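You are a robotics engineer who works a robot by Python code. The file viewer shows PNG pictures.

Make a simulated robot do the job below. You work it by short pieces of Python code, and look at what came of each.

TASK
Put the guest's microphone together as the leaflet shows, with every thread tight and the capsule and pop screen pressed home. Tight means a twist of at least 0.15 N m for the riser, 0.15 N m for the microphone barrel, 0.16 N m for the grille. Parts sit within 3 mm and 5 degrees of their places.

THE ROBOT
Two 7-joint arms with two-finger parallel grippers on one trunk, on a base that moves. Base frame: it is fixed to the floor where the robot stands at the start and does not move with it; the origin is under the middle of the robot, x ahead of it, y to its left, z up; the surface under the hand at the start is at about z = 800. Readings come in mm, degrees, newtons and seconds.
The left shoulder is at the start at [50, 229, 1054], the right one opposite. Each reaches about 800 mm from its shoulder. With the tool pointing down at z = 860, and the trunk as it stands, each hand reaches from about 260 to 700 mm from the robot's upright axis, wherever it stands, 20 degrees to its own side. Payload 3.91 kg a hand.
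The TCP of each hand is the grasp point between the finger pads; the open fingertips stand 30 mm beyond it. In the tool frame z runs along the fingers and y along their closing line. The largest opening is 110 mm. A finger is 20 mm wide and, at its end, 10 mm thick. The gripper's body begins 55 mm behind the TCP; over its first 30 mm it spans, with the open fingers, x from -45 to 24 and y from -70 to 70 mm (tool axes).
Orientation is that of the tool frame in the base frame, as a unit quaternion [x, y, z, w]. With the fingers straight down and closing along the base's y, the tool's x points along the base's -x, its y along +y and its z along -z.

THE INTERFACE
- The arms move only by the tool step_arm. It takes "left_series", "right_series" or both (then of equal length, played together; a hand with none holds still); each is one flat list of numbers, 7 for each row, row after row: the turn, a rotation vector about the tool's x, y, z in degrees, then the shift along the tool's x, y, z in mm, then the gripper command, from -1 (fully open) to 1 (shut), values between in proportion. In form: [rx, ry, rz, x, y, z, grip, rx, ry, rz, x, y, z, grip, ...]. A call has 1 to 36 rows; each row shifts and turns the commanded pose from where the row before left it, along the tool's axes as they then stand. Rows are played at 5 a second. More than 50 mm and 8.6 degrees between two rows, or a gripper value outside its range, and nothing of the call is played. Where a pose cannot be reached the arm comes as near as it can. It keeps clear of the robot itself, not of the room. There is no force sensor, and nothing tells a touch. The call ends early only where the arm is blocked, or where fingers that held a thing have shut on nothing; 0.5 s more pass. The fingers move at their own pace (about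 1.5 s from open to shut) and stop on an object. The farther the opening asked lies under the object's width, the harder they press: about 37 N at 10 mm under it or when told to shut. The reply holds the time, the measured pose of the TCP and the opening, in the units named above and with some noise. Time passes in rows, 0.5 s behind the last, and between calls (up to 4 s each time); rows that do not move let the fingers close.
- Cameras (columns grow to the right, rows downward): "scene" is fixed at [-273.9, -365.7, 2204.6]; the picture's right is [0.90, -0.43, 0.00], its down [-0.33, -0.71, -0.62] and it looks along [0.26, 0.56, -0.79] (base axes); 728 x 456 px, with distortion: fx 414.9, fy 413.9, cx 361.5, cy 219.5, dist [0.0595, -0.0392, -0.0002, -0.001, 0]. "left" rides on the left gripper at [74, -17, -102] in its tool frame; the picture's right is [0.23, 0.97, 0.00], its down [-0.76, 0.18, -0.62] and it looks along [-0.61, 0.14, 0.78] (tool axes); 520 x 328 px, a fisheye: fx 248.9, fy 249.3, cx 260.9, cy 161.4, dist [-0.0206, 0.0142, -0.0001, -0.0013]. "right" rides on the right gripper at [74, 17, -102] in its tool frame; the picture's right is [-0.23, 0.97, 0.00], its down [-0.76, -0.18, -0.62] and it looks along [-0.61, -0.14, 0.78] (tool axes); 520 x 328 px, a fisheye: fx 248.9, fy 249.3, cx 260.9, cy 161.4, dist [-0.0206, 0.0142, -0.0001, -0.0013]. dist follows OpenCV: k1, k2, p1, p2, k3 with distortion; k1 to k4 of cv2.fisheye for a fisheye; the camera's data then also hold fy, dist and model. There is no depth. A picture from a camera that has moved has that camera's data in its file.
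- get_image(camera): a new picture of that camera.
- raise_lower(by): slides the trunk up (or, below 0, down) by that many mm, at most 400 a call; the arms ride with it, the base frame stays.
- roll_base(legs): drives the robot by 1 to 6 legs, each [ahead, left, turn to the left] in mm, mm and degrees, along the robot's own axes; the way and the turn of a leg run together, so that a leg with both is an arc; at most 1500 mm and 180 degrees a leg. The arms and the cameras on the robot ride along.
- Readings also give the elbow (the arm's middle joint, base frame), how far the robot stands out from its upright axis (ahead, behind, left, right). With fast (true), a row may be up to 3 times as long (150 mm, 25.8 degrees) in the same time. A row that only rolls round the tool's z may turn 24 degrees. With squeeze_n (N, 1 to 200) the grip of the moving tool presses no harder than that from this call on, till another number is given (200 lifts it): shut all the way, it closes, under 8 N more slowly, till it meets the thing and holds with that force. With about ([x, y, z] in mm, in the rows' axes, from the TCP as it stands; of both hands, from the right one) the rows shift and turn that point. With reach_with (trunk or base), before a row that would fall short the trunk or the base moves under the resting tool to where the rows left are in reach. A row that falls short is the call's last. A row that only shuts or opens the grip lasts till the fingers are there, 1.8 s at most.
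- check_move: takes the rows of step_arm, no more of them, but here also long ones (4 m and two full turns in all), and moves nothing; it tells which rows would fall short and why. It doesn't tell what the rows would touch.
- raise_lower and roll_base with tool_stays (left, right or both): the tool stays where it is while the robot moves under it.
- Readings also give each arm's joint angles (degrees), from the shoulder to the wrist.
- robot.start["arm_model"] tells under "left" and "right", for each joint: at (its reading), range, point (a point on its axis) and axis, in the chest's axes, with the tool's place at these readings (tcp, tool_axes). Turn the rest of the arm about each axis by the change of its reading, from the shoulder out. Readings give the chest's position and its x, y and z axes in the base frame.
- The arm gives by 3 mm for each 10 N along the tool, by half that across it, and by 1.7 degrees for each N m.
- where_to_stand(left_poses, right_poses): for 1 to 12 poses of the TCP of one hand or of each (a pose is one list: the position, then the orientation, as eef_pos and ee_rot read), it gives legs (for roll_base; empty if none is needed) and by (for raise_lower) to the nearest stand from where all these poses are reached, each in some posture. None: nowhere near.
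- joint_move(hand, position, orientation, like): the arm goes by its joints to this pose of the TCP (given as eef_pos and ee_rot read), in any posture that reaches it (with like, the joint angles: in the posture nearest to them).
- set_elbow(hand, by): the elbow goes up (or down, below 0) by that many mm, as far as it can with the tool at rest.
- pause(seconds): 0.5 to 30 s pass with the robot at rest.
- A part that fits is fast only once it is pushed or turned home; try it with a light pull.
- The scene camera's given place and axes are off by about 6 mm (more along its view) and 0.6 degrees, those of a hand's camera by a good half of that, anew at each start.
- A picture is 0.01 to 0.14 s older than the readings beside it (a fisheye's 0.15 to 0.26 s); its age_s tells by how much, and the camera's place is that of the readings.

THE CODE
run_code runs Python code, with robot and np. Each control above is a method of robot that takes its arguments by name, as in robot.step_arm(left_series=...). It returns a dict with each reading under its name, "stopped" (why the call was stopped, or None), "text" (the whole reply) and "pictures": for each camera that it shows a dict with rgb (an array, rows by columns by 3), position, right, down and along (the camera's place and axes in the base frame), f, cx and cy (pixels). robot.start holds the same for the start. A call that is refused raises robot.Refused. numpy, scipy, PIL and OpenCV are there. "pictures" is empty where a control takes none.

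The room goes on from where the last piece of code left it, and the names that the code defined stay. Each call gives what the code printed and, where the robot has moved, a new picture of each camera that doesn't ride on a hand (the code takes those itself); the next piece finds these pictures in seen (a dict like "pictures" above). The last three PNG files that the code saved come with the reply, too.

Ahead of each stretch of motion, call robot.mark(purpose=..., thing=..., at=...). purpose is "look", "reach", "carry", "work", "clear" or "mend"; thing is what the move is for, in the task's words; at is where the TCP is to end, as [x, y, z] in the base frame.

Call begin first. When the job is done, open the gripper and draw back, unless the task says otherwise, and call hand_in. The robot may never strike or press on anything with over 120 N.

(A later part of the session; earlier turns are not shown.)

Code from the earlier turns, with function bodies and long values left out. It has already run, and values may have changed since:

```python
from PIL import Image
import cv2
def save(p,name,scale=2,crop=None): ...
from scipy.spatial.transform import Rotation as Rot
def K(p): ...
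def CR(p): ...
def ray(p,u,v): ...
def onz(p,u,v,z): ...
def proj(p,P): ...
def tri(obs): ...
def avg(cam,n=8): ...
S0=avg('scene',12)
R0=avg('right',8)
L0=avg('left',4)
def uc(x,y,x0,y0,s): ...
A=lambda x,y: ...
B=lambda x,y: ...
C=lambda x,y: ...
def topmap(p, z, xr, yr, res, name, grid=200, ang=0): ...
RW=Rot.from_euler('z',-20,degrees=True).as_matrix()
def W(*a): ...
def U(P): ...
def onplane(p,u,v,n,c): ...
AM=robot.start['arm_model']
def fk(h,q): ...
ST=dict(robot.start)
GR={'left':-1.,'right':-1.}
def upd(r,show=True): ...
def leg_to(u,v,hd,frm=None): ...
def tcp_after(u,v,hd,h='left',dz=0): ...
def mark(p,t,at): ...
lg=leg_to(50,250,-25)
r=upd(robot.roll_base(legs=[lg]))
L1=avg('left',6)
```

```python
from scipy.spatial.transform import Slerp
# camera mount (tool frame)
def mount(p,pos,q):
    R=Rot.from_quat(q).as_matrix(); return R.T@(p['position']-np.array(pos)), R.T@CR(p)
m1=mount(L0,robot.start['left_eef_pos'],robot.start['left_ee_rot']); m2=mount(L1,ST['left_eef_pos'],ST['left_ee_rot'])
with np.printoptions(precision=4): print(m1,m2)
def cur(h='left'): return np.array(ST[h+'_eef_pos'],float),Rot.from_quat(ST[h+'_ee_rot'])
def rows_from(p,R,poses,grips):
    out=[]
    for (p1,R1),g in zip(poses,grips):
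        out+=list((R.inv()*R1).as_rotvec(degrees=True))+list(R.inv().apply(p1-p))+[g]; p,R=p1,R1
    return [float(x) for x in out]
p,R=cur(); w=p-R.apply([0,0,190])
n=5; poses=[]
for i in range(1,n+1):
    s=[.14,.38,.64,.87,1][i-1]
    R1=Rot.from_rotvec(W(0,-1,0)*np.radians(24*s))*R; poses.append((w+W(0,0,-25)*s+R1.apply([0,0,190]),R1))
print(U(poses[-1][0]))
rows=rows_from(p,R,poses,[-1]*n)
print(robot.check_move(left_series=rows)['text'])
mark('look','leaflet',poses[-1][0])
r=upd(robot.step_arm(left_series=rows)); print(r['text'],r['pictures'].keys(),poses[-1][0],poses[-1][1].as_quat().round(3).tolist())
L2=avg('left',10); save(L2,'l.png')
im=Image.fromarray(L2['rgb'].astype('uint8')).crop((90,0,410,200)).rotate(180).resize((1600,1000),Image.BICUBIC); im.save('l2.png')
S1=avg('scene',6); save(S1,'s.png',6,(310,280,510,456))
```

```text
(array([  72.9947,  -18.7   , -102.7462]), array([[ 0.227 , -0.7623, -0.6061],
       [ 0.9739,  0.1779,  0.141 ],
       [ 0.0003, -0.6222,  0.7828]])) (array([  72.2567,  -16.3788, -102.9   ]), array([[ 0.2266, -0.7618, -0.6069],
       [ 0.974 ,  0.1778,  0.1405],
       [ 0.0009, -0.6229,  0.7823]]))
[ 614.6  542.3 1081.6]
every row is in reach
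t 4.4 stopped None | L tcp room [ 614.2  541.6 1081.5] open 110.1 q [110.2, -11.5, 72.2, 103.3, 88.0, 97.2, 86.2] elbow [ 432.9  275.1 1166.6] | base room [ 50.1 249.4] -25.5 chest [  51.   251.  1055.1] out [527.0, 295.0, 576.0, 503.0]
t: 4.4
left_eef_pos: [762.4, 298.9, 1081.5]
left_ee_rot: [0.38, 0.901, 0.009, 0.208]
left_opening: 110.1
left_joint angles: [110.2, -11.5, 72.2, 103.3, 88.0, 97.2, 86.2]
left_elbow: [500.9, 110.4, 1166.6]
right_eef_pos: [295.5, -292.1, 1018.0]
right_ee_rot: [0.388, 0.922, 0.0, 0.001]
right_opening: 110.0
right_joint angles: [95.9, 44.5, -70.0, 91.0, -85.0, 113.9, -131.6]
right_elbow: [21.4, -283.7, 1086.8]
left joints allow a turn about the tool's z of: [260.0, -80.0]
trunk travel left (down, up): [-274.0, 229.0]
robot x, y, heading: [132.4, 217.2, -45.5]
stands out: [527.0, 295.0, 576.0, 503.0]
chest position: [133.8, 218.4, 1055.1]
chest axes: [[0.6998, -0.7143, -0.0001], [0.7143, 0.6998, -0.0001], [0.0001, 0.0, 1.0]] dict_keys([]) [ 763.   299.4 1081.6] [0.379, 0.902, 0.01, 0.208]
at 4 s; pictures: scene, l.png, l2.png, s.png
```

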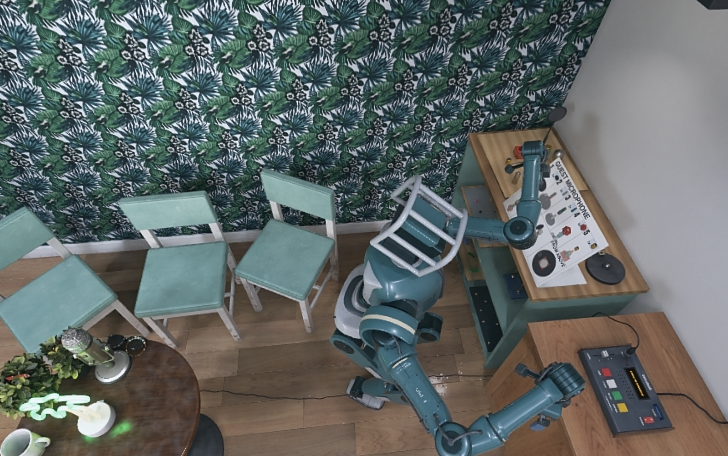

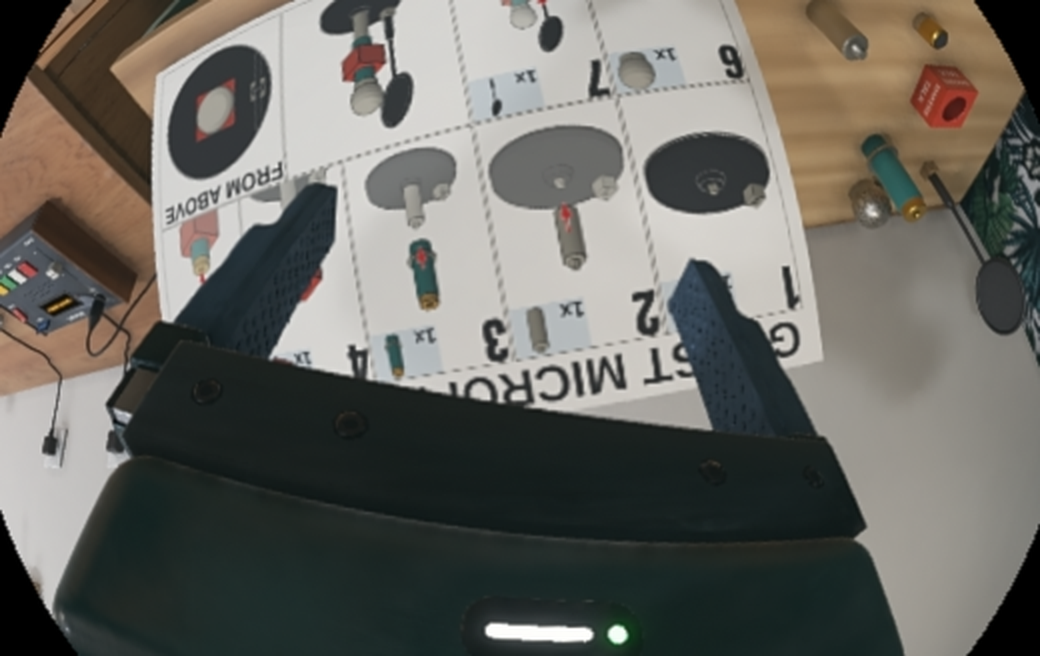

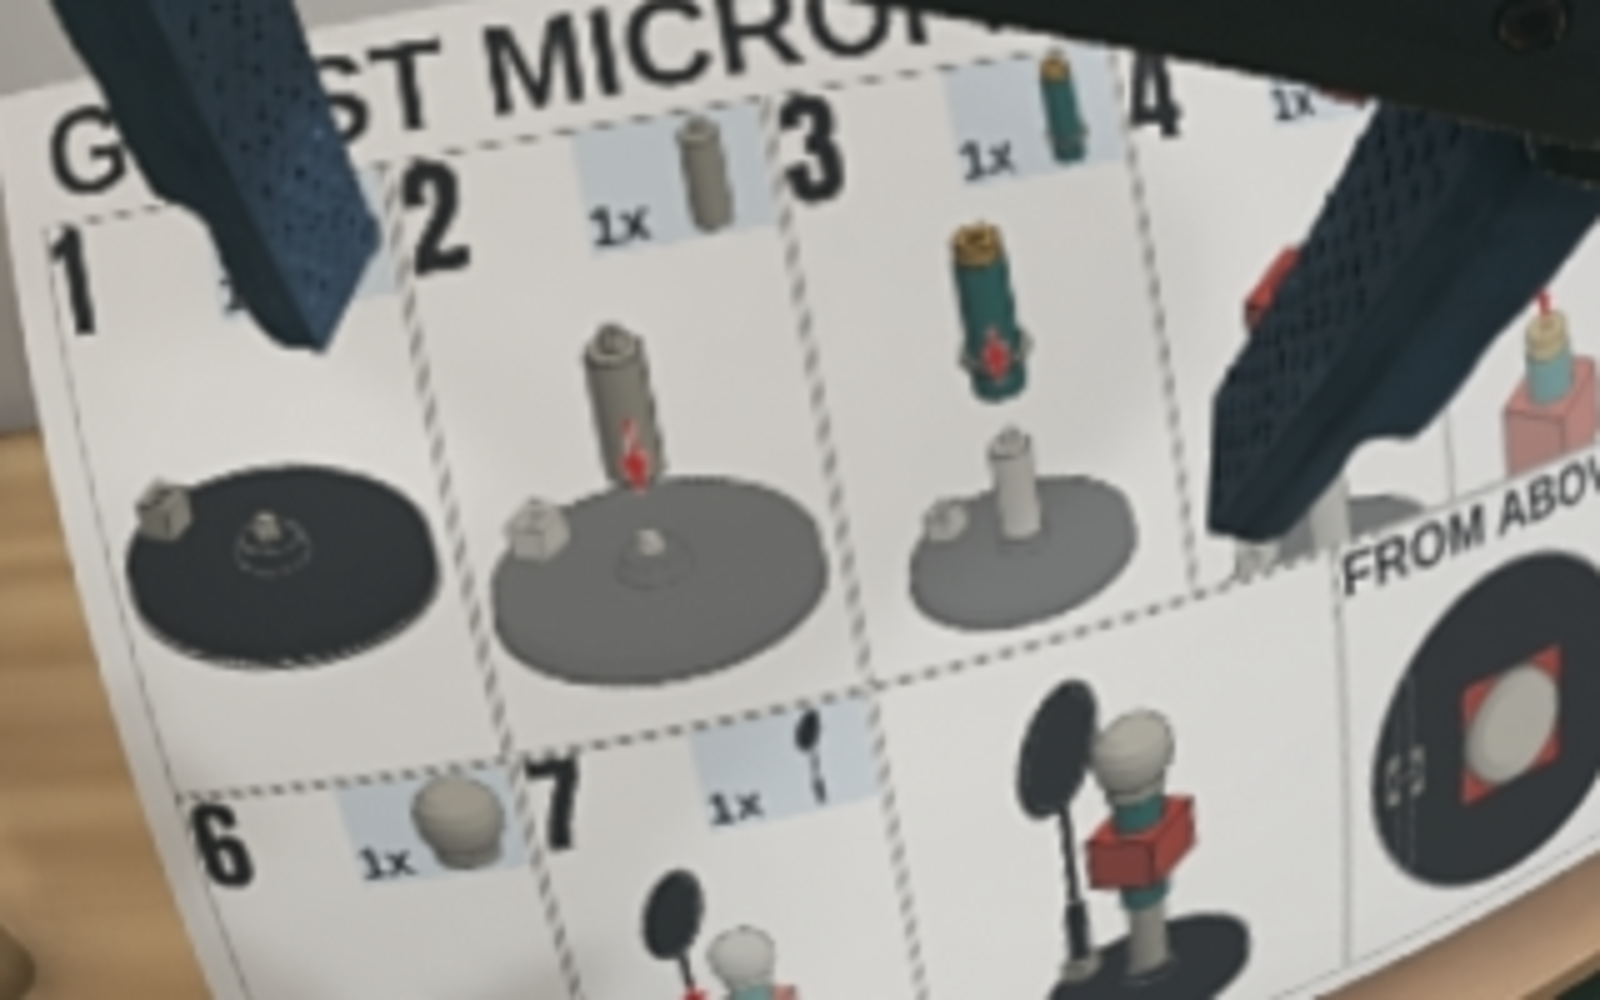

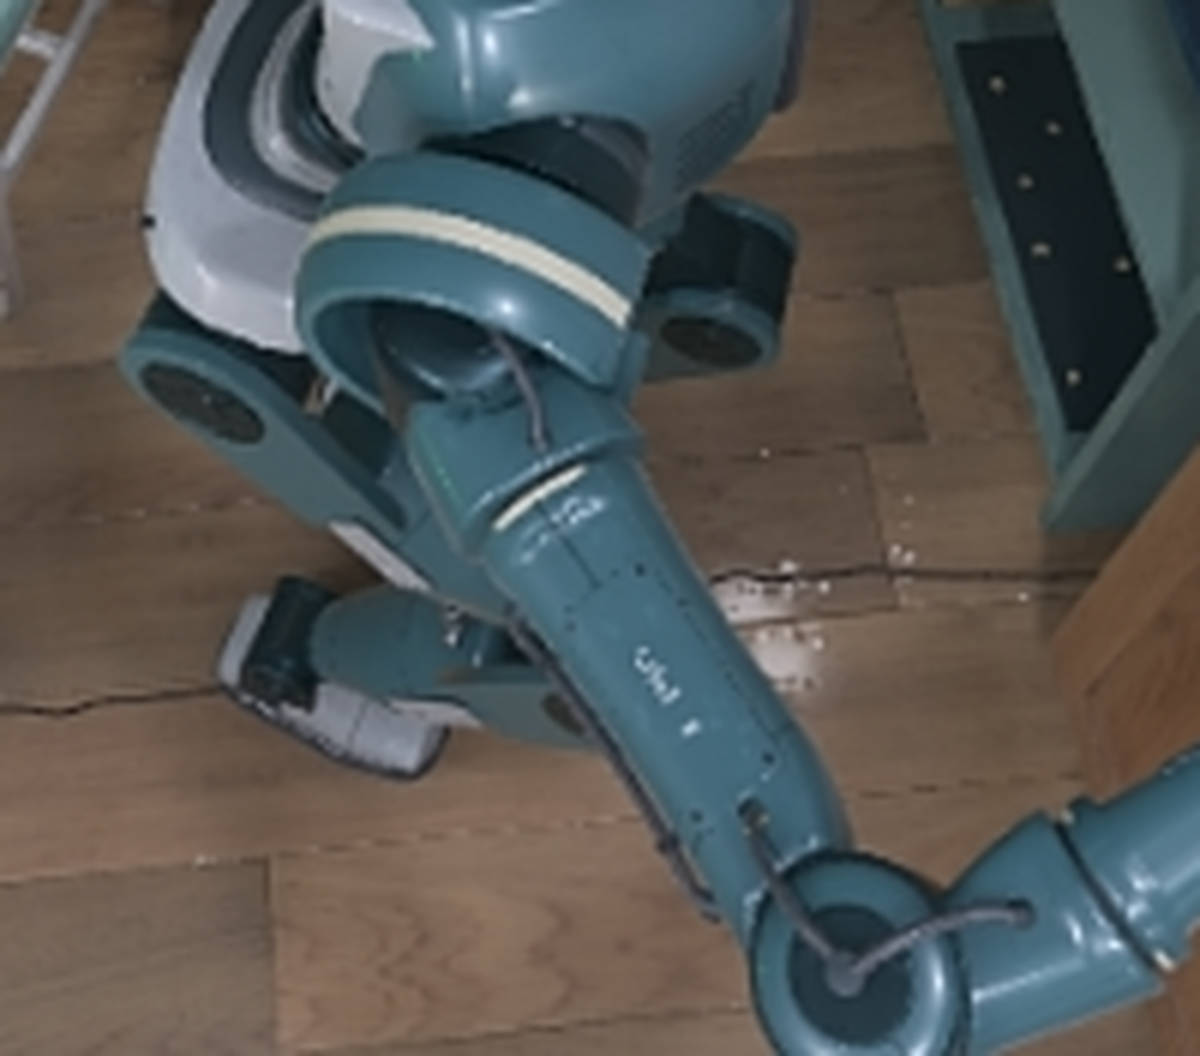

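```python
D=lambda x,y:uc(x,y,310,280,6); H=lambda x,y:uc(x,y,0,0,2)
def rob(P):
    b=ST['robot x, y, heading']; return Rot.from_euler('z',-b[2],degrees=True).apply(P-np.array([b[0],b[1],0]))
for z in (250,350,450): print(z,'Lknee',rob(onz(S1,*D(795,240),z)),rob(onz(S1,*D(712,340),z)),'Rknee',rob(onz(S1,*D(570,715),z)))
print('foot',rob(onz(S1,*D(420,775),10)),rob(onz(S1,*D(222,680),10)))
for z in (550,650): print('hip',rob(onz(S1,*D(200,400),z)))
for n,o in dict(corner=[(R0,*B(280,157)),(L1,*H(216,224))],leafBL=[(S0,*A(268,567)),(L1,*H(705,138))],leafTL=[(S0,*A(545,337)),(L2,*H(824,359))],leafBR=[(R0,*B(353,281)),(L2,*H(157,74))],above=[(R0,*B(528,495)),(L2,*H(215,108))],
  riser=[(S0,*C(385,775)),(L1,*H(846,244))],caps=[(S0,*C(291,643)),(L1,*H(922,220))],cube=[(S0,*C(424,543)),(L1,*H(941,280))],barrel=[(S0,*C(688,520)),(L1,*H(915,383))],grille=[(S0,*C(792,590)),(L1,*H(878,384))],pop=[(S0,*C(772,192)),(L1,*H(1004,443))],popfoot=[(S0,*C(630,492)),(L1,*H(933,343))]).items():
    X,e=tri(o); print(n,U(X),e)
save(L1,'l.png',6,(360,60,520,250)); save(L2,'l2.png',6,(360,0,520,190))
```

```text
250 Lknee [199.5 281.4 250. ] [156.4 172.7 250. ] Rknee [ 129.9 -143.5  250. ]
350 Lknee [195.9 231.2 350. ] [155.1 128.1 350. ] Rknee [ 129.9 -171.9  350. ]
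450 Lknee [192.4 181.1 450. ] [153.8  83.6 450. ] Rknee [ 130.  -200.2  450. ]
foot [  27.8 -162.4   10. ] [-151.4 -150.1   10. ]
hip [-162.4 -122.9  550. ]
hip [-144.7 -157.6  650. ]
corner [580.7 219.4 801.2] [0.3, 0.3]
leafBL [594.8 678.4 821.8] [6.3, 6.3]
leafTL [ 737.1  680.2 1074.2] [3.4, 3.4]
leafBR [610.3 264.6 807.5] [0.9, 0.9]
above [641.7 333.6 861.3] [1.1, 1.1]
riser [628.  728.  959.5] [0.4, 0.4]
caps [ 506.9  626.6 1133.2] [5.6, 5.6]
cube [733.  920.1 893.6] [9.7, 9.7]
barrel [822.2 881.2 937.6] [6.2, 6.2]
grille [900.4 898.7 869.9] [7.9, 7.9]
pop [ 892.5 1020.3 1003.2] [8.3, 8.3]
popfoot [862.4 983.7 858.6] [7.8, 7.8]
at 4 s; pictures: l.png, l2.png
```

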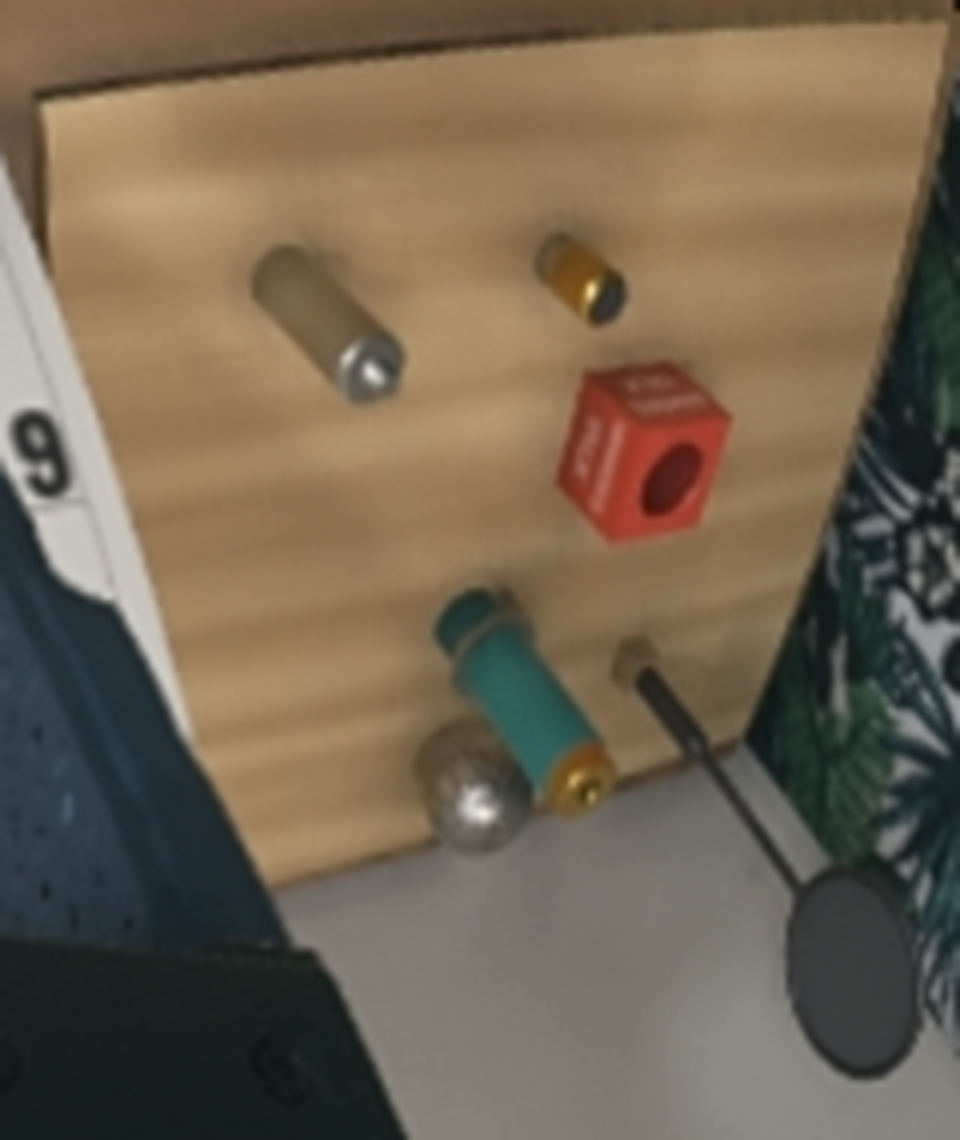

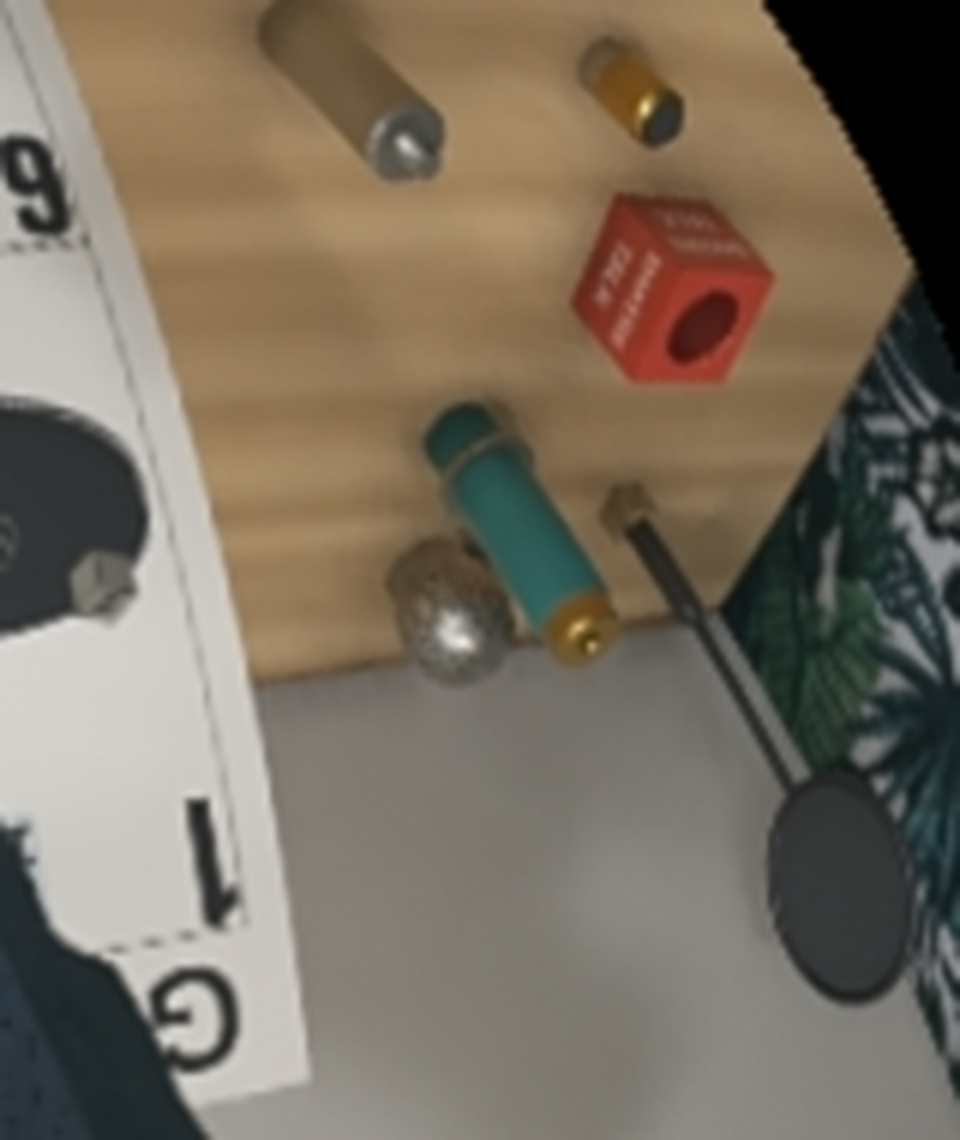

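```python
from scipy.optimize import least_squares
E=lambda x,y:uc(x,y,360,60,6)
def adj(p,rv,dt,local=True):
    q=dict(p); R=CR(p); R1=R@Rot.from_rotvec(np.radians(rv)).as_matrix()
    q['right'],q['down'],q['along']=R1.T; q['position']=p['position']+R@np.array(dt); return q
pairs=[(A(413,1045),onz(L1,*H(216,224),800)),(A(268,567),onz(L1,*H(705,138),805)),(A(440,985),onz(R0,*B(353,281),805)),(C(345,872),onz(L1,*E(283,278),806)),(C(280,685),onz(L1,*E(556,257),806)),(C(612,668),onz(L1,*E(467,622),806)),(C(252,1035),onz(L1,*E(43,105),806))]
f=lambda x:np.r_[np.concatenate([proj(adj(S0,x[:3],x[3:]),P)[0]-np.array(q) for q,P in pairs]),x[:3]/.5,x[3:]/6]
s=least_squares(f,np.zeros(6)); print(s.x,s.fun); SX=s.x
Sc=adj(S0,SX[:3],SX[3:])
for q,P in pairs: print(U(P))
for n,q,z in [('BR',A(997,992),800),('BL',A(520,186),800),('FL',A(95,218),800),('stud',A(787,878),830),('socket',A(758,813),835),('grille',C(790,592),845),('pop',C(630,492),820),('cube',C(424,543),855),('foot',A(683,967),803)]: print(n,U(onz(Sc,*q,z)))
print('TR',onplane(Sc,*A(795,775),[0,1,0],266),'TL',onplane(Sc,*A(545,337),[0,1,0],686),onplane(L2,*H(824,359),[0,1,0],686))
for n,b,t in [('riser',E(283,278),E(372,368)),('caps',E(556,257),E(607,301)),('barrel',E(467,622),E(586,786)),('pop',E(630,657),E(895,1068))]:
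    pb=U(onz(L1,*b,806)); o,d=ray(L1,*t); o=U(o);d=U(d); k=((pb-o)[:2]@d[:2])/(d[:2]@d[:2]); print(n,pb,o+k*d)
topmap(Sc,0,(-700,1100),(-300,1500),2,'m0.png',ang=-20,grid=100)
```

```text
[-0.4  0.4 -0.1  2.6 -0.4  0.2] [ 1.   0.2 -0.6 -0.6 -0.3 -0.8 -0.2  0.6 -0.6  0.6  0.7  0.5  0.2 -0.4
 -0.7  0.8 -0.3  0.4 -0.1  0. ]
[580.7 218.4 800. ]
[607.4 682.4 805. ]
[612.5 267.6 805. ]
[693.5 794.4 806. ]
[698.5 915.1 806. ]
[864.3 912.2 806. ]
[625.4 708.1 806. ]
BR [1026.6  226.4  800. ]
BL [1019.4 1160.2  800. ]
FL [ 575.4 1152.6  800. ]
stud [894.2 319.5 830. ]
socket [895.  375.8 835. ]
grille [934.3 919.5 845. ]
pop [ 903.5 1019.9  820. ]
cube [769.4 957.7 855. ]
foot [801. 265. 803.]
TR [ 760.1  266.  1065.1] TL [ 758.4  686.  1061.1] [ 754.4  686.  1066.9]
riser [693.5 794.4 806. ] [693.1 794.7 864. ]
caps [698.5 915.1 806. ] [698.7 914.9 837.6]
barrel [864.3 912.2 806. ] [863.5 913.1 903.1]
pop [ 910.7 1026.1  806. ] [ 913.8 1023.2 1039.2]
at 4 s; pictures: m0.png
```

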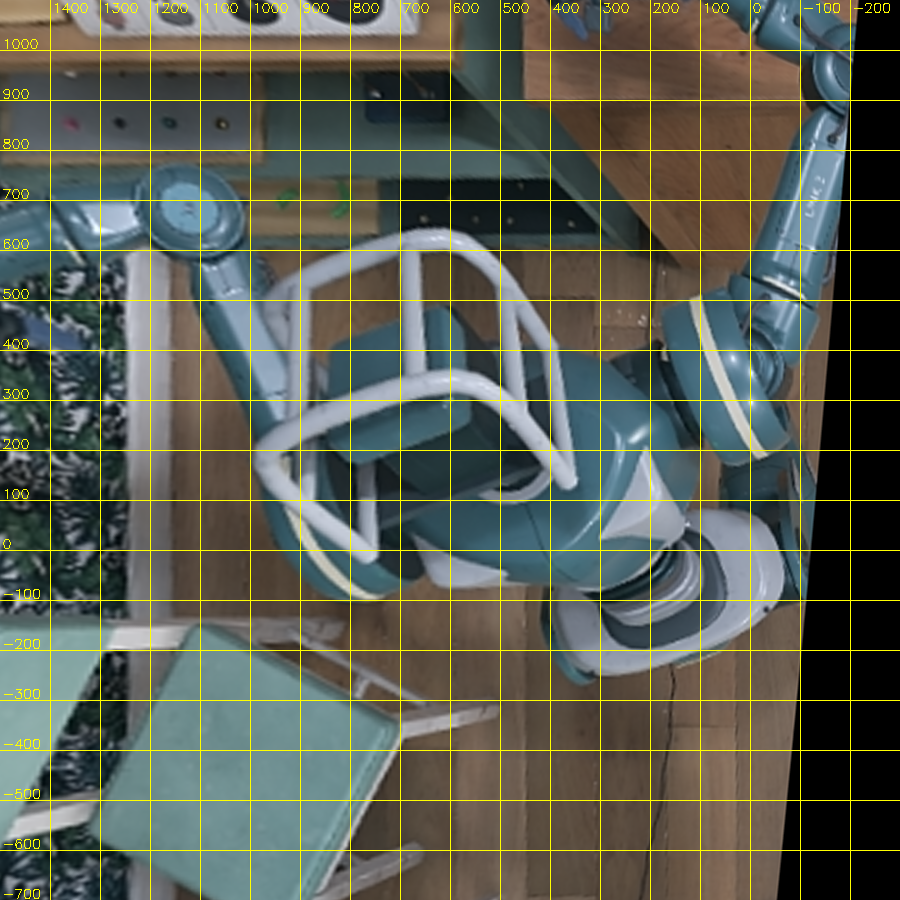

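```python
RNG=np.array(AM['left']['range'])
_p,R00,P00,A00=fk('left',[0]*7); print(A00.round(2),P00,R00)
Rx=lambda a,d:Rot.from_rotvec(np.array(a)*np.radians(d)).as_matrix()
A0=A00.round(0); q4s=np.arange(8,144.1,1.); _f=[fk('left',[0,0,0,e,0,0,0])[2] for e in q4s]
d4=np.array([np.linalg.norm(x[5]-x[1]) for x in _f]); w4=np.array([x[5]-x[1] for x in _f]); e0=_f[0][3]-_f[0][1]; SH=_f[0][1]
def ik_all(pc,Rc,sw=np.arange(-180,180,5.)):
    # chest frame; swivel 0 = elbow up, +90 = elbow to the left of the reach
    w=pc-Rc[:,2]*190-SH; d=np.linalg.norm(w)
    if d>d4[0] or d<d4[-1]: return []
    q4=np.interp(-d,-d4,q4s); w0=np.array([np.interp(q4,q4s,w4[:,k]) for k in range(3)])
    a0=w0/np.linalg.norm(w0); b0=e0-a0*(e0@a0); b0/=np.linalg.norm(b0); F0=np.array([a0,b0,np.cross(a0,b0)]).T
    a=w/d; up=np.array([0,0,1.])-a*a[2]; up/=np.linalg.norm(up); lf=np.cross(up,a); out=[]
    for s in sw:
        b=up*np.cos(np.radians(s))+lf*np.sin(np.radians(s)); R3=np.array([a,b,np.cross(a,b)]).T@F0.T
        e=Rot.from_matrix(R3).as_euler('YXZ',degrees=True)
        Rw=(R3@Rx(A0[3],q4)).T@Rc@R00.T
        ax6='X' if abs(A0[5][0]) else 'Y'
        g=Rot.from_matrix(Rw).as_euler('Z'+ax6+'Z',degrees=True)
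        for ee in (e,np.array([e[0]+180,180-e[1],e[2]+180])):
            for gg in (g,np.array([g[0]+180,-g[1],g[2]+180])):
                q=np.r_[ee*[A0[0].sum(),A0[1].sum(),A0[2].sum()],q4,gg*[A0[4].sum(),A0[5].sum(),A0[6].sum()]]; q=(q+180)%360-180
                if q[5]>0 and np.all(q[:6]>=RNG[:6,0]) and np.all(q[:6]<=RNG[:6,1]+.5): out.append((s,q,SH+R3@e0))
    return out
LP=np.array([[610+148*t,v,803+262*t] for t in np.linspace(0,1,16) for v in np.linspace(266,686,43)])
def segd(a,b,P=LP):
    t=np.clip((P-a)@(b-a)/((b-a)@(b-a)),0,1); return np.linalg.norm(P-a-t[:,None]*(b-a),axis=1).min()
def down(yaw): # room-frame heading of the tool's -x (the way the camera looks); rotation in base frame
    return Rot.from_euler('z',yaw-20,degrees=True)*Rot.from_quat([0,1,0,0])
def sols(st,P,R=None,sw=np.arange(-180,180,5.)):
    Rc=Rot.from_euler('z',st[2],degrees=True).as_matrix(); c=np.array([st[0],st[1],st[3]]); P=np.array(P,float)
    Rr=RW.T@(R if R is not None else down(0)).as_matrix(); o=[]
    for s,q,e in ik_all(Rc.T@(P-c),Rc.T@Rr,sw):
        e=Rc@e+c; o.append((s,q,e,min(segd(e,P-Rr[:,2]*190)-42,segd(Rc@SH+c,e)-62)))
    return o
T=dict(riserP=(693,794,850),riserA=(894,320,875),barrelP=(864,912,885),barrelA=(894,320,950),flagP=(769,958,855),flagA=(894,320,940),capsP=(698,915,850),grilleP=(934,920,850),grilleA=(894,320,1000),popP=(910,1025,1020),popUp=(910,1025,1080),popA=(895,376,1080),mid=(894,650,1100))
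for st in [(270,520,-55,1200),(270,520,-55,1270),(270,480,-40,1230),(270,250,-55,1230)]:
    print(st)
    for n,P in T.items():
        o=sols(st,P)
        if not o: print('  ',n,None); continue
        b=max(o,key=lambda x:x[3]); print('  ',n,'sw',o[0][0],o[-1][0],'best',b[0],round(b[3]),b[1],{int(x[0]):round(x[3]) for x in o if x[0] in(-90,-60,-30,0,30,60,90)})
```

```text
[[ 0. -1.  0.]
 [ 1.  0. -0.]
 [ 0. -0.  1.]
 [ 0. -1. -0.]
 [-0. -0.  1.]
 [ 0. -1. -0.]
 [-0. -0.  1.]] [[  50.   164.6    0. ]
 [  50.   229.     0. ]
 [  50.   229.   -93. ]
 [  70.   229.  -310. ]
 [  50.   229.  -406. ]
 [  50.1  229.  -610. ]
 [  50.1  229.  -665. ]] [[-1. -0.  0.]
 [-0.  1.  0.]
 [-0.  0. -1.]]
(270, 520, -55, 1200)
   riserP sw -145.0 145.0 best -10.0 75 [ -6.  120.  -93.1 124.5 116.1   9.6  27. ] {-90: -14, -60: 18, -30: 61, 30: 75, 60: 75}
   riserA sw -160.0 160.0 best 45.0 74 [ 104.2   43.1 -145.9   71.5  -59.9   52.1 -112.4] {-90: -12, -60: 23, 60: 69, 90: 9}
   barrelP sw -165.0 160.0 best 60.0 188 [  80.   126.7 -114.5   78.   -75.8   59.9 -178.8] {-90: 14, -60: 92, -30: 139, 0: 168, 30: 183, 60: 188, 90: 183}
   barrelA sw -145.0 145.0 best 35.0 112 [ -59.6  142.2   18.6   76.4  -45.6   52.9 -117.7] {-90: 46, -60: 79, -30: 100, 30: 112, 60: 109, 90: 45}
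   flagP sw -160.0 160.0 best 65.0 226 [  88.2  143.3 -120.    85.8  -85.8   59.2  175.9] {-90: -3, -60: 84, -30: 152, 0: 198, 30: 218, 60: 225}
   flagA sw -150.0 150.0 best 35.0 106 [ -61.1  142.1   19.2   76.   -46.1   52.  -117.5] {-90: 38, -60: 72, -30: 93, 30: 106, 60: 103, 90: 41}
   capsP sw -150.0 150.0 best 20.0 191 [  52.2  134.  -130.6  104.8  -58.2   21.7  172.9] {-90: -5, -60: 84, -30: 150, 0: 186, 30: 191}
   grilleP sw -160.0 160.0 best 60.0 145 [  98.   111.5 -131.2   51.2  -69.7   62.4  170.7] {-90: -5, -60: 48, -30: 90, 0: 121, 30: 139, 60: 145, 90: 139}
   grilleA sw -130.0 130.0 best 30.0 143 [ -51.4  146.1   11.8   77.5  -37.3   55.5 -121.9] {-90: 85, -60: 119, -30: 136, 30: 143, 60: 141, 90: 69}
   popP sw -165.0 160.0 best 45.0 186 [  57.9  115.5 -103.9   35.7  -46.2   78.2  148.6] {-90: 95, -60: 127, -30: 155, 0: 175, 30: 184, 60: 184, 90: 174}
   popUp sw -165.0 165.0 best 40.0 194 [ 45.4 117.2 -96.3  32.4 -39.9  84.1 146.2] {-90: 122, -60: 148, -30: 171, 0: 186, 30: 194, 60: 192, 90: 182}
   popA sw -115.0 115.0 best 30.0 205 [ -33.5  144.6    1.2   85.1  -34.4   61.2 -127.1] {-90: 146, -60: 187, -30: 202, 30: 205, 60: 175, 90: 104}
   mid sw -110.0 110.0 best -30.0 221 [143.7  14.1 110.1 100.9  35.1  58.1 147. ] {-90: 124, -60: 209, -30: 221, 0: 221, 30: 221, 60: 211, 90: 173}
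(270, 520, -55, 1270)
   riserP sw -160.0 155.0 best -15.0 75 [158.2  73.5 100.8 115.4 130.   15.   17.2] {-90: 1, -60: 26, -30: 64, 30: 75, 60: 75}
   riserA sw -160.0 160.0 best 40.0 77 [  92.9   38.8 -145.3   63.   -56.1   45.8 -116.1] {-90: 4, -60: 34, 60: 73, 90: 40}
   barrelP sw -160.0 160.0 best 50.0 189 [  86.4  119.5 -131.6   70.5  -69.6   49.3  177.7] {-90: 45, -60: 109, -30: 150, 0: 175, 30: 187, 60: 188, 90: 180}
   barrelA sw -165.0 160.0 best 45.0 113 [ 105.1   43.1 -146.3   71.9  -59.7   52.4 -112.4] {-90: 60, -60: 89, 60: 112, 90: 80}
   flagP sw -160.0 160.0 best 65.0 224 [  99.1  140.4 -131.1   77.3  -89.5   54.1  174.3] {-90: 28, -60: 110, -30: 169, 0: 204, 30: 220, 60: 224, 90: 221}
   flagA sw -160.0 160.0 best 45.0 108 [ 103.3   43.  -145.5   71.   -60.1   51.7 -112.5] {-90: 52, -60: 81, 60: 107, 90: 75}
   capsP sw -160.0 160.0 best 15.0 191 [  64.2  124.2 -145.1   96.4  -57.9   15.1  173.7] {-90: 22, -60: 100, -30: 159, 0: 189, 30: 191}
   grilleP sw -160.0 160.0 best 45.0 141 [-52.6  74.2   5.   37.1 -53.   54.6 161.6] {-90: 28, 0: 126, 30: 139, 60: 140, 90: 129}
   grilleA sw -150.0 150.0 best 30.0 143 [ -61.6  144.9   15.1   75.5  -40.8   49.1 -120.3] {-90: 100, -60: 128, -30: 141, 30: 143, 60: 143, 90: 105}
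   popP sw -160.0 160.0 best 35.0 216 [  67.3  110.2 -123.4   33.3  -37.3   70.5  145.8] {-90: 132, -60: 163, -30: 190, 0: 208, 30: 216, 60: 213, 90: 200}
   popUp sw -165.0 160.0 best 35.0 236 [  52.8  114.2 -109.    35.7  -36.4   75.2  146.3] {-90: 156, -60: 188, -30: 214, 0: 230, 30: 236, 60: 232, 90: 218}
   popA sw -125.0 125.0 best -30.0 205 [ 125.8    0.5  141.6   86.7   38.8   52.9 -176.1] {-90: 163, -60: 196, -30: 205, 30: 205, 60: 205, 90: 143}
   mid sw -120.0 120.0 best -55.0 221 [119.   12.9 104.7 103.2  64.8  64.8 128.4] {-90: 157, -60: 221, -30: 221, 0: 221, 30: 221, 60: 219, 90: 189}
(270, 480, -40, 1230)
   riserP sw -160.0 160.0 best -10.0 75 [138.   57.  127.9 117.9 114.2   9.2  35.3] {-90: 8, -60: 25, -30: 62, 30: 75, 60: 75, 90: 75}
   riserA sw -160.0 160.0 best 40.0 62 [  94.6   22.5 -143.7   55.7  -50.6   52.6 -122.8] {-90: -5, -60: 23, 60: 55, 90: 19}
   barrelP sw -160.0 160.0 best 60.0 188 [  84.6  104.4 -118.9   69.6  -75.3   58.8 -179.3] {-90: 24, -60: 92, -30: 138, 0: 168, 30: 183, 60: 188, 90: 183}
   barrelA sw -165.0 160.0 best 40.0 108 [ 105.7   24.5 -145.8   63.1  -49.    57.1 -121.3] {-60: 79, 60: 103, 90: 57}
   flagP sw -160.0 160.0 best 65.0 227 [  94.8  121.8 -126.8   79.5  -86.2   57.4  177.4] {-90: 9, -60: 94, -30: 161, 0: 201, 30: 220, 60: 226, 90: 225}
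   flagA sw -165.0 160.0 best 40.0 101 [ 104.3   24.3 -145.6   62.4  -49.3   56.4 -121.4] {-60: 72, 60: 97, 90: 52}
   capsP sw -160.0 160.0 best 15.0 191 [  29.3  114.  -107.2   99.6  -49.4   17.7  170.9] {-90: 5, -60: 88, -30: 153, 0: 188, 30: 191, 60: 191, 90: 191}
   grilleP sw -160.0 160.0 best 60.0 134 [ 18.7  79.9 -52.6  34.6 -66.6  63.4 165.2] {-90: 15, -60: 50, 30: 129, 60: 134, 90: 128}
   grilleA sw -150.0 150.0 best 40.0 142 [ 112.3   25.  -146.8   65.5  -47.    61.2 -121.6] {-60: 119, 60: 138, 90: 83}
   popP sw -160.0 160.0 best 45.0 187 [168.5  84.4 146.9  21.2 -45.8  80.5 146.2] {-90: 135, -60: 151, -30: 167, 0: 180, 30: 187, 60: 187, 90: 180}
   popUp sw -160.0 160.0 best 40.0 202 [168.8  78.7 142.3  19.6 -40.   86.2 144.9] {-90: 160, -60: 173, -30: 186, 0: 196, 30: 201, 60: 200, 90: 194}
   popA sw -125.0 125.0 best 45.0 204 [ -53.8  145.9   31.6   75.8  -49.6   67.8 -122.2] {-60: 188, 60: 196, 90: 123}
   mid sw -115.0 115.0 best -35.0 221 [133.2   6.6 123.   94.5  41.5  59.  146.6] {-90: 144, -60: 215, -30: 221, 0: 221, 30: 221, 60: 214, 90: 179}
(270, 250, -55, 1230)
   riserP sw -160.0 160.0 best 55.0 74 [  90.9  146.5 -130.6   66.   -71.9   53.6  148.7] {-60: 25, 30: 73}
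   riserA sw -160.0 160.0 best 0.0 83 [ -53.1  134.2  -28.3   95.3    0.    19.4 -177.1] {-90: 24, -60: 58, -30: 78, 0: 83, 30: 80, 60: 62, 90: 11}
   barrelP None
   barrelA sw -135.0 135.0 best 5.0 113 [ 144.    42.1  143.5  101.2  -11.1   26.3 -168.3] {-90: 69, -60: 103, -30: 113, 0: 113, 30: 113, 60: 106, 90: 62}
   flagP None
   flagA sw -135.0 135.0 best 5.0 109 [ 142.3   43.1  144.5  100.6  -11.4   25.3 -168. ] {-90: 62, -60: 96, -30: 107, 0: 109, 30: 108, 60: 99, 90: 55}
   capsP None
   grilleP None
   grilleA sw -125.0 125.0 best -30.0 143 [129.4  18.3 126.9 103.2  48.2  41.9 146.3] {-90: 104, -60: 138, -30: 143, 0: 143, 30: 143, 60: 140, 90: 90}
   popP None
   popUp None
   popA sw -115.0 115.0 best -45.0 205 [128.3  13.5 107.6 102.7  54.3  60.1 134.7] {-90: 157, -60: 202, -30: 205, 0: 205, 30: 205, 60: 200, 90: 140}
   mid sw -120.0 120.0 best -35.0 221 [151.8  49.8  81.2  72.5  38.3  66.7 120.8] {-90: 129, -60: 191, -30: 221, 0: 221, 30: 218, 60: 203, 90: 169}
at 4 s; pictures: none, as the robot has not moved
```

```python
for st in [(290,560,-70,1250),(300,590,-80,1250),(300,620,-90,1250),(300,550,-80,1250)]:
    print(st)
    for n,P in T.items():
        o=[x for x in sols(st,P) if x[1][0]>30 and x[1][1]<90 and x[1][2]>0 and -100<x[0]<30]
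        if not o: print('  ',n,None); continue
        b=o[-1]; print('  ',n,'max sw',b[0],round(b[3]),b[1],{int(x[0]):round(x[3]) for x in o if x[0] in(-90,-75,-60,-45,-30)})
print(U(tcp_after(300,570,-80,dz=195)))
```

```text
(290, 560, -70, 1250)
   riserP max sw -40.0 53 [159.6  78.3  79.9 120.4 117.4  34.6  35.4] {-75: 0, -60: 24, -45: 46}
   riserA max sw -35.0 60 [ 100.9   12.2  144.9   79.    57.5   39.1 -179.9] {-90: -1, -75: 18, -60: 36, -45: 52}
   barrelP max sw -45.0 137 [159.1  81.8  69.1  77.7  66.5  46.2  98.3] {-90: 47, -75: 85, -60: 116, -45: 137}
   barrelA max sw -25.0 110 [ 115.7   14.2  146.4   86.1   40.9   38.9 -171.7] {-90: 56, -75: 75, -60: 90, -45: 101, -30: 108}
   flagP None
   flagA max sw -25.0 104 [ 114.2   14.6  147.1   85.3   41.5   38.1 -172. ] {-90: 48, -75: 67, -60: 83, -45: 94, -30: 102}
   capsP None
   grilleP None
   grilleA max sw -20.0 143 [ 124.5   14.6  146.3   88.7   31.    41.2 -165.5] {-90: 96, -75: 115, -60: 129, -45: 138, -30: 142}
   popP None
   popUp None
   popA max sw 0.0 205 [ 147.8   24.1  147.1   97.9    0.    42.7 -150. ] {-90: 158, -75: 182, -60: 197, -45: 204, -30: 205}
   mid max sw -5.0 221 [169.3  28.2 101.9 111.    7.8  39.6 164.5] {-90: 143, -75: 193, -60: 221, -45: 221, -30: 221}
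(300, 590, -80, 1250)
   riserP max sw -55.0 33 [162.5  86.3  67.5 120.2 117.2  46.3  41.5] {-60: 25}
   riserA max sw -30.0 67 [104.9  23.6 145.6  83.7  54.6  34.5 179.2] {-90: -1, -75: 19, -60: 39, -45: 54, -30: 67}
   barrelP None
   barrelA max sw -15.0 113 [ 123.2   27.8  146.4   90.6   27.8   32.6 -164.4] {-90: 56, -75: 76, -60: 92, -45: 103, -30: 109}
   flagP None
   flagA max sw -15.0 107 [ 121.6   28.4  147.4   89.9   28.4   31.7 -164.8] {-90: 48, -75: 68, -60: 84, -45: 96, -30: 103}
   capsP None
   grilleP None
   grilleA max sw -5.0 143 [ 135.2   30.2  146.9   93.2    8.7   35.1 -150.5] {-90: 96, -75: 116, -60: 130, -45: 139, -30: 142}
   popP None
   popUp None
   popA max sw 25.0 205 [ 169.1   42.6  143.6  101.9  -35.4   46.8 -123.3] {-90: 158, -75: 183, -60: 198, -45: 204, -30: 205}
   mid max sw -15.0 221 [166.5  28.8  87.1 113.3  23.2  40.8 149.5] {-90: 142, -75: 189, -60: 216, -45: 221, -30: 221}
(300, 620, -90, 1250)
   riserP None
   riserA max sw -20.0 74 [ 111.6   39.9  146.6   84.2   40.3   29.2 -174.1] {-90: -1, -75: 20, -60: 39, -45: 55, -30: 67}
   barrelP None
   barrelA max sw 15.0 113 [ 145.7   53.9  147.    91.1  -28.1   32.3 -125. ] {-90: 56, -75: 76, -60: 92, -45: 103, -30: 110}
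   flagP None
   flagA max sw 10.0 109 [ 140.5   51.9  147.3   90.3  -19.6   30.  -131.1] {-90: 49, -75: 68, -60: 85, -45: 96, -30: 103}
   capsP None
   grilleP None
   grilleA max sw 25.0 143 [ 161.1   54.4  143.    93.7  -39.7   40.9 -117.1] {-90: 96, -75: 116, -60: 130, -45: 139, -30: 142}
   popP None
   popUp None
   popA max sw 10.0 205 [ 168.    36.7  125.8  102.1  -15.1   41.7 -140.2] {-90: 158, -75: 183, -60: 198, -45: 204, -30: 205}
   mid max sw -20.0 221 [168.6  32.9  73.6 111.6  29.7  43.4 142.9] {-90: 142, -75: 189, -60: 217, -45: 221, -30: 221}
(300, 550, -80, 1250)
   riserP None
   riserA max sw -25.0 74 [109.2  29.2 146.5  89.7  53.   29.  172.9] {-90: 0, -75: 22, -60: 42, -45: 59, -30: 71}
   barrelP None
   barrelA max sw -5.0 113 [ 131.6   36.   146.7   96.5   10.9   26.5 -157. ] {-90: 57, -75: 78, -60: 94, -45: 105, -30: 111}
   flagP None
   flagA max sw -10.0 109 [ 127.4   33.7  145.8   95.8   21.8   26.7 -165.4] {-90: 49, -75: 70, -60: 87, -45: 98, -30: 105}
   capsP None
   grilleP None
   grilleA max sw 10.0 143 [ 147.5   40.9  147.1   99.1  -18.6   32.6 -134.1] {-90: 96, -75: 117, -60: 132, -45: 140, -30: 143}
   popP None
   popUp None
   popA max sw 15.0 205 [ 168.7   36.1  133.7  106.5  -23.2   41.  -136.8] {-90: 158, -75: 185, -60: 199, -45: 204, -30: 205}
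   mid max sw -15.0 221 [170.   31.3  80.3 111.1  22.7  41.8 144.1] {-90: 141, -75: 184, -60: 211, -45: 221, -30: 221}
[ 865.5  280.5 1276.5]
at 4 s; pictures: none, as the robot has not moved
```

```python
def jac(q):
    p,R,pts,ax=fk('left',q); return p,R,np.vstack([np.cross(ax,p-pts).T/1000,ax.T]),pts
def dls(q,pc,Rc,it=12):
    q=np.array(q,float)
    for i in range(it):
        p,R,J,pts=jac(q); e=np.r_[(pc-p)/1000,Rot.from_matrix(Rc@R.T).as_rotvec()]
        if np.linalg.norm(e)<1e-4: break
        free=np.ones(7)
        for k in range(3):
            Jf=J*free; dq=np.degrees(Jf.T@np.linalg.solve(Jf@Jf.T+1e-5*np.eye(6),e))
            bad=((q+dq<RNG[:,0])&(dq<0))|((q+dq>RNG[:,1])&(dq>0))
            if not bad.any(): break
            free[bad]=0
        q+=dq*min(1,8/max(abs(dq).max(),1e-9))
    return q,pts,np.linalg.norm(e)
def stance():
    c=U(ST['chest position']); return (c[0],c[1],ST['robot x, y, heading'][2]+20,c[2])
def sim(poses,q=None,st=None,verbose=1):
    st=st or stance(); q=np.array(ST['left_joint angles'] if q is None else q,float)
    Rc=Rot.from_euler('z',st[2]-20,degrees=True).as_matrix(); c=W(st[0],st[1],st[3]); mn=1e9; mx=0;me=0
    for p,R in poses:
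        q0=q; q,pts,e=dls(q,Rc.T@(p-c),Rc.T@R.as_matrix()); P=U(pts@Rc.T+c)
        cl=min(segd(P[3],P[5])-42,segd(P[1],P[3])-62,segd(P[5],U(p-R.apply([0,0,60])))-60,segd(P[5],U(p+R.apply([0,0,30])))-20); mn=min(mn,cl); mx=max(mx,abs(q-q0).max()); me=max(me,e)
        if verbose>1: print(U(p),q,P[3],round(cl))
    if verbose: print('sim end',U(p),'q',q,'elbow',P[3],'minclear',round(mn),'maxstep',round(mx,1),'err',round(me*1000,1))
    return q
sim(poses,[105.5,-7.2,62.5,99.3,68.0,115.2,79.1]); print(ST['left_joint angles'])
def line(P0,y0,P1,y1,n=12): return [(W(np.array(P0)*(1-s)+np.array(P1)*s),down(y0+(y1-y0)*s)) for s in np.linspace(0,1,n+1)[1:]]
```

```text
sim end [ 614.6  542.3 1081.6] q [104.6  -9.4  66.3 103.1  92.6 103.4  86.4] elbow [ 448.6  278.9 1140.7] minclear 89 maxstep 6.4 err 0.0
[110.2, -11.5, 72.2, 103.3, 88.0, 97.2, 86.2]
at 4 s; pictures: none, as the robot has not moved
```

```python
PICS=[L0,L1,L2]
def snap(n=10,name='l.png',scale=2):
    p=avg('left',n); PICS.append(p)
    if name: save(p,name,scale)
    return p
mark('reach','riser',W(693,794,855))
upd(robot.raise_lower(by=200))
L3=snap(name='l0.png')
lg=leg_to(150,600,-42); print(lg,U(tcp_after(150,600,-42)))
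upd(robot.roll_base(legs=[lg]))
L4=snap()
```

```text
t 7.5 stopped None | L tcp room [ 612.8  541.9 1279.3] open 110.1 q [110.4, -11.5, 72.4, 103.2, 87.9, 97.0, 86.1] elbow [ 436.1  272.  1368.2] | base room [ 50.2 249.3] -25.5 chest [  49.3  250.8 1255.3] out [527.0, 295.0, 576.0, 503.0]
[-112.2193444121726, 348.2729235489823, -16.5] [ 772.6  720.7 1279.3]
t 11.0 stopped None | L tcp room [ 779.1  730.  1279.1] open 110.1 q [110.3, -11.5, 72.4, 103.2, 87.9, 97.0, 86.2] elbow [ 528.   522.9 1366.8] | base room [157.4 612.4] -42.4 chest [ 155.4  613.  1255.3] out [527.0, 295.0, 577.0, 503.0]
at 11 s; pictures: scene, l0.png, l.png
```

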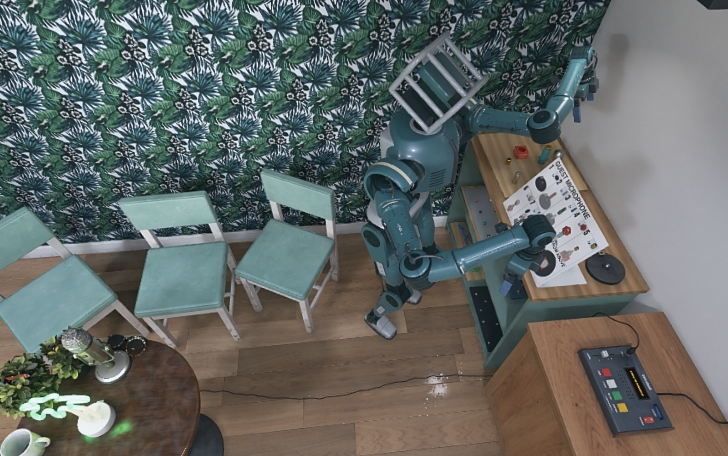

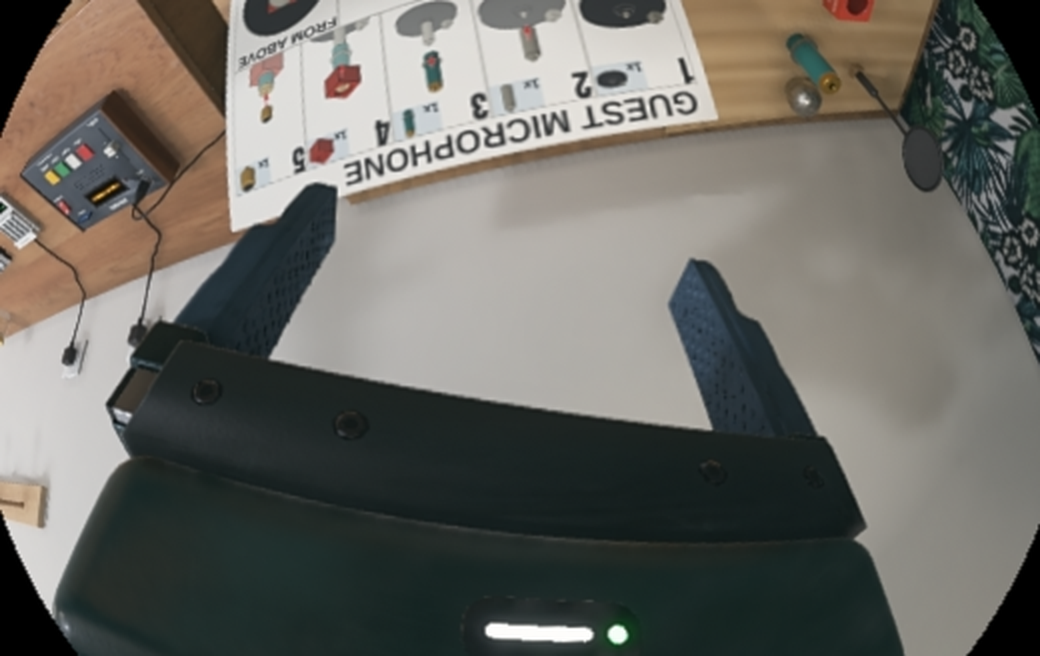

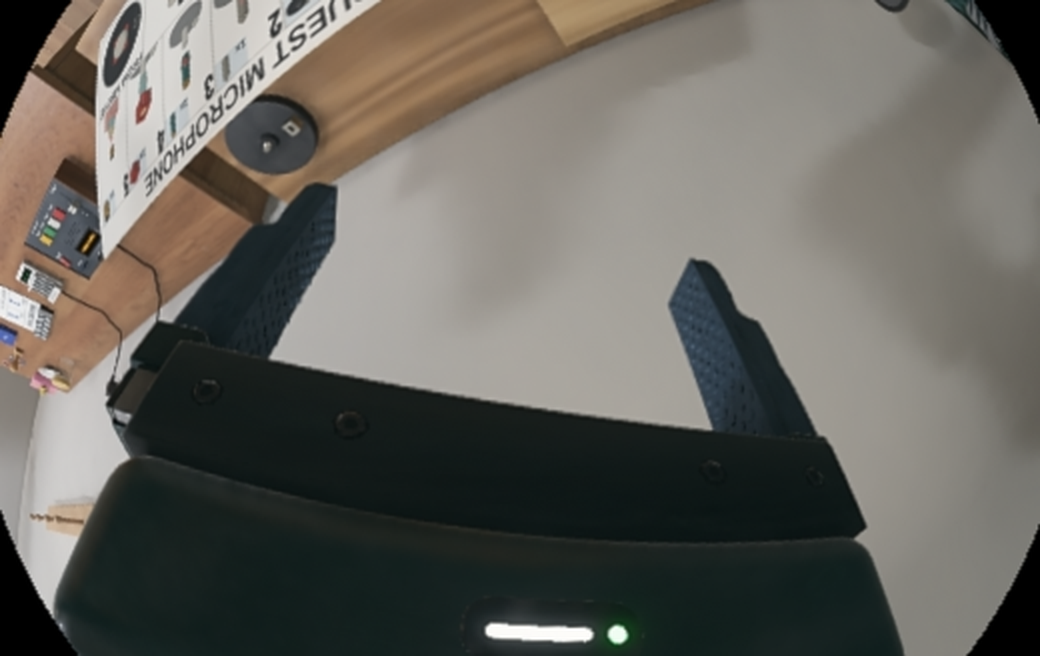

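```python
from scipy.ndimage import gaussian_filter1d
def g_of(o): return 1-o/55.
def yaw_of(R):
    x=-R.apply([1,0,0]); return np.degrees(np.arctan2(x[1],x[0]))+20
CMD={}
def plan(wps,dyaw=None,yaw=None,v=45,round_=25,acc=16,start=None,tilt=None,rot_span=(0,1),wmax=8.3):
    # wps in room frame; smooth, eased path; hand ends straight down (or tilted by room rotvec 'tilt')
    p,R=start or cur(); pts=np.array([U(p)]+[np.array(w,float) for w in wps]); y0=yaw_of(R)
    if dyaw is None: dyaw=0 if yaw is None else (yaw-y0+180)%360-180
    t0=(R*down(y0).inv()).as_rotvec(); t1=np.zeros(3) if tilt is None else W(np.radians(tilt))
    s=np.r_[0,np.cumsum(np.linalg.norm(np.diff(pts,axis=0),axis=1))]; L=max(s[-1],1e-6); N=600
    dn=np.stack([np.interp(np.linspace(0,L,N),s,pts[:,k]) for k in range(3)],1)
    if len(wps)>1 and round_:
        ex=np.vstack([2*dn[0]-dn[:0:-1],dn,2*dn[-1]-dn[-2::-1]]); dn=gaussian_filter1d(ex,round_/L*N,axis=0,mode='nearest')[N-1:2*N-1]
    ang=np.hypot(dyaw,np.degrees(np.linalg.norm(t1-t0)))/(rot_span[1]-rot_span[0])
    vm=min(v/L,wmax/max(ang,1e-6)); a=max(acc/L,vm/3)
    for n in range(1,200):
        st=np.array([min(vm,a*(i+1),a*(n-i)*.8) for i in range(n)])
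        if st.sum()>=1: break
    fs=np.cumsum(st)/st.sum(); out=[]
    for f in fs:
        P=np.array([np.interp(f*(N-1),np.arange(N),dn[:,k]) for k in range(3)]); g=np.clip((f-rot_span[0])/(rot_span[1]-rot_span[0]),0,1)
        out.append((W(P),Rot.from_rotvec(t0+(t1-t0)*g)*down(y0+dyaw*g)))
    return out
def play(poses,op=None,start=None,check=True,grips=None,**kw):
    p,R=start or cur()
    if op is not None: GR['left']=g_of(op)
    if grips is None: grips=[GR['left']]*len(poses)
    GR['left']=grips[-1]
    rows=rows_from(p,R,poses,grips)
    for i in range(0,len(rows),7*36):
        ch=rows[i:i+7*36]
        if check:
            c=robot.check_move(left_series=ch)['text']
            if 'every row is in reach' not in c: print(c); raise RuntimeError('not in reach')
        r=upd(robot.step_arm(left_series=ch,**kw))
        if r['stopped']: raise RuntimeError('stopped')
    CMD['pose']=poses[-1]
    p1,R1=cur(); print('  rows',len(poses),'miss',U(p1-poses[-1][0]),U((R1*poses[-1][1].inv()).as_rotvec(degrees=True)))
    return r
ps=plan([(690,794,1080)],yaw=0); sim(ps); play(ps,op=52)
L5=snap()
sim(plan([(693,794,855)],yaw=0))
```

```text
sim end [ 690.  794. 1080.] q [ 90.7  -7.8  87.6 118.4  88.2  91.8 111.8] elbow [ 560.4  522.9 1259.7] minclear 85 maxstep 4.6 err 0.0
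t 13.0 stopped None | L tcp room [ 690.   790.6 1082.1] open 51.4 q [90.3, -8.3, 86.9, 118.2, 88.2, 92.4, 112.3] elbow [ 559.   518.2 1257.4] | base room [157.2 612.1] -42.3 chest [ 154.3  612.4 1254.2] out [527.0, 295.0, 551.0, 503.0]
  rows 8 miss [ 0.  -3.4  2.1] [0.1 0.  0.1]
sim end [693. 794. 855.] q [ 69.3  -5.6 111.4 103.7 116.7  73.8 116.3] elbow [ 550.4  546.  1137.4] minclear 48 maxstep 5.6 err 0.0
at 13 s; pictures: scene, l.png
```

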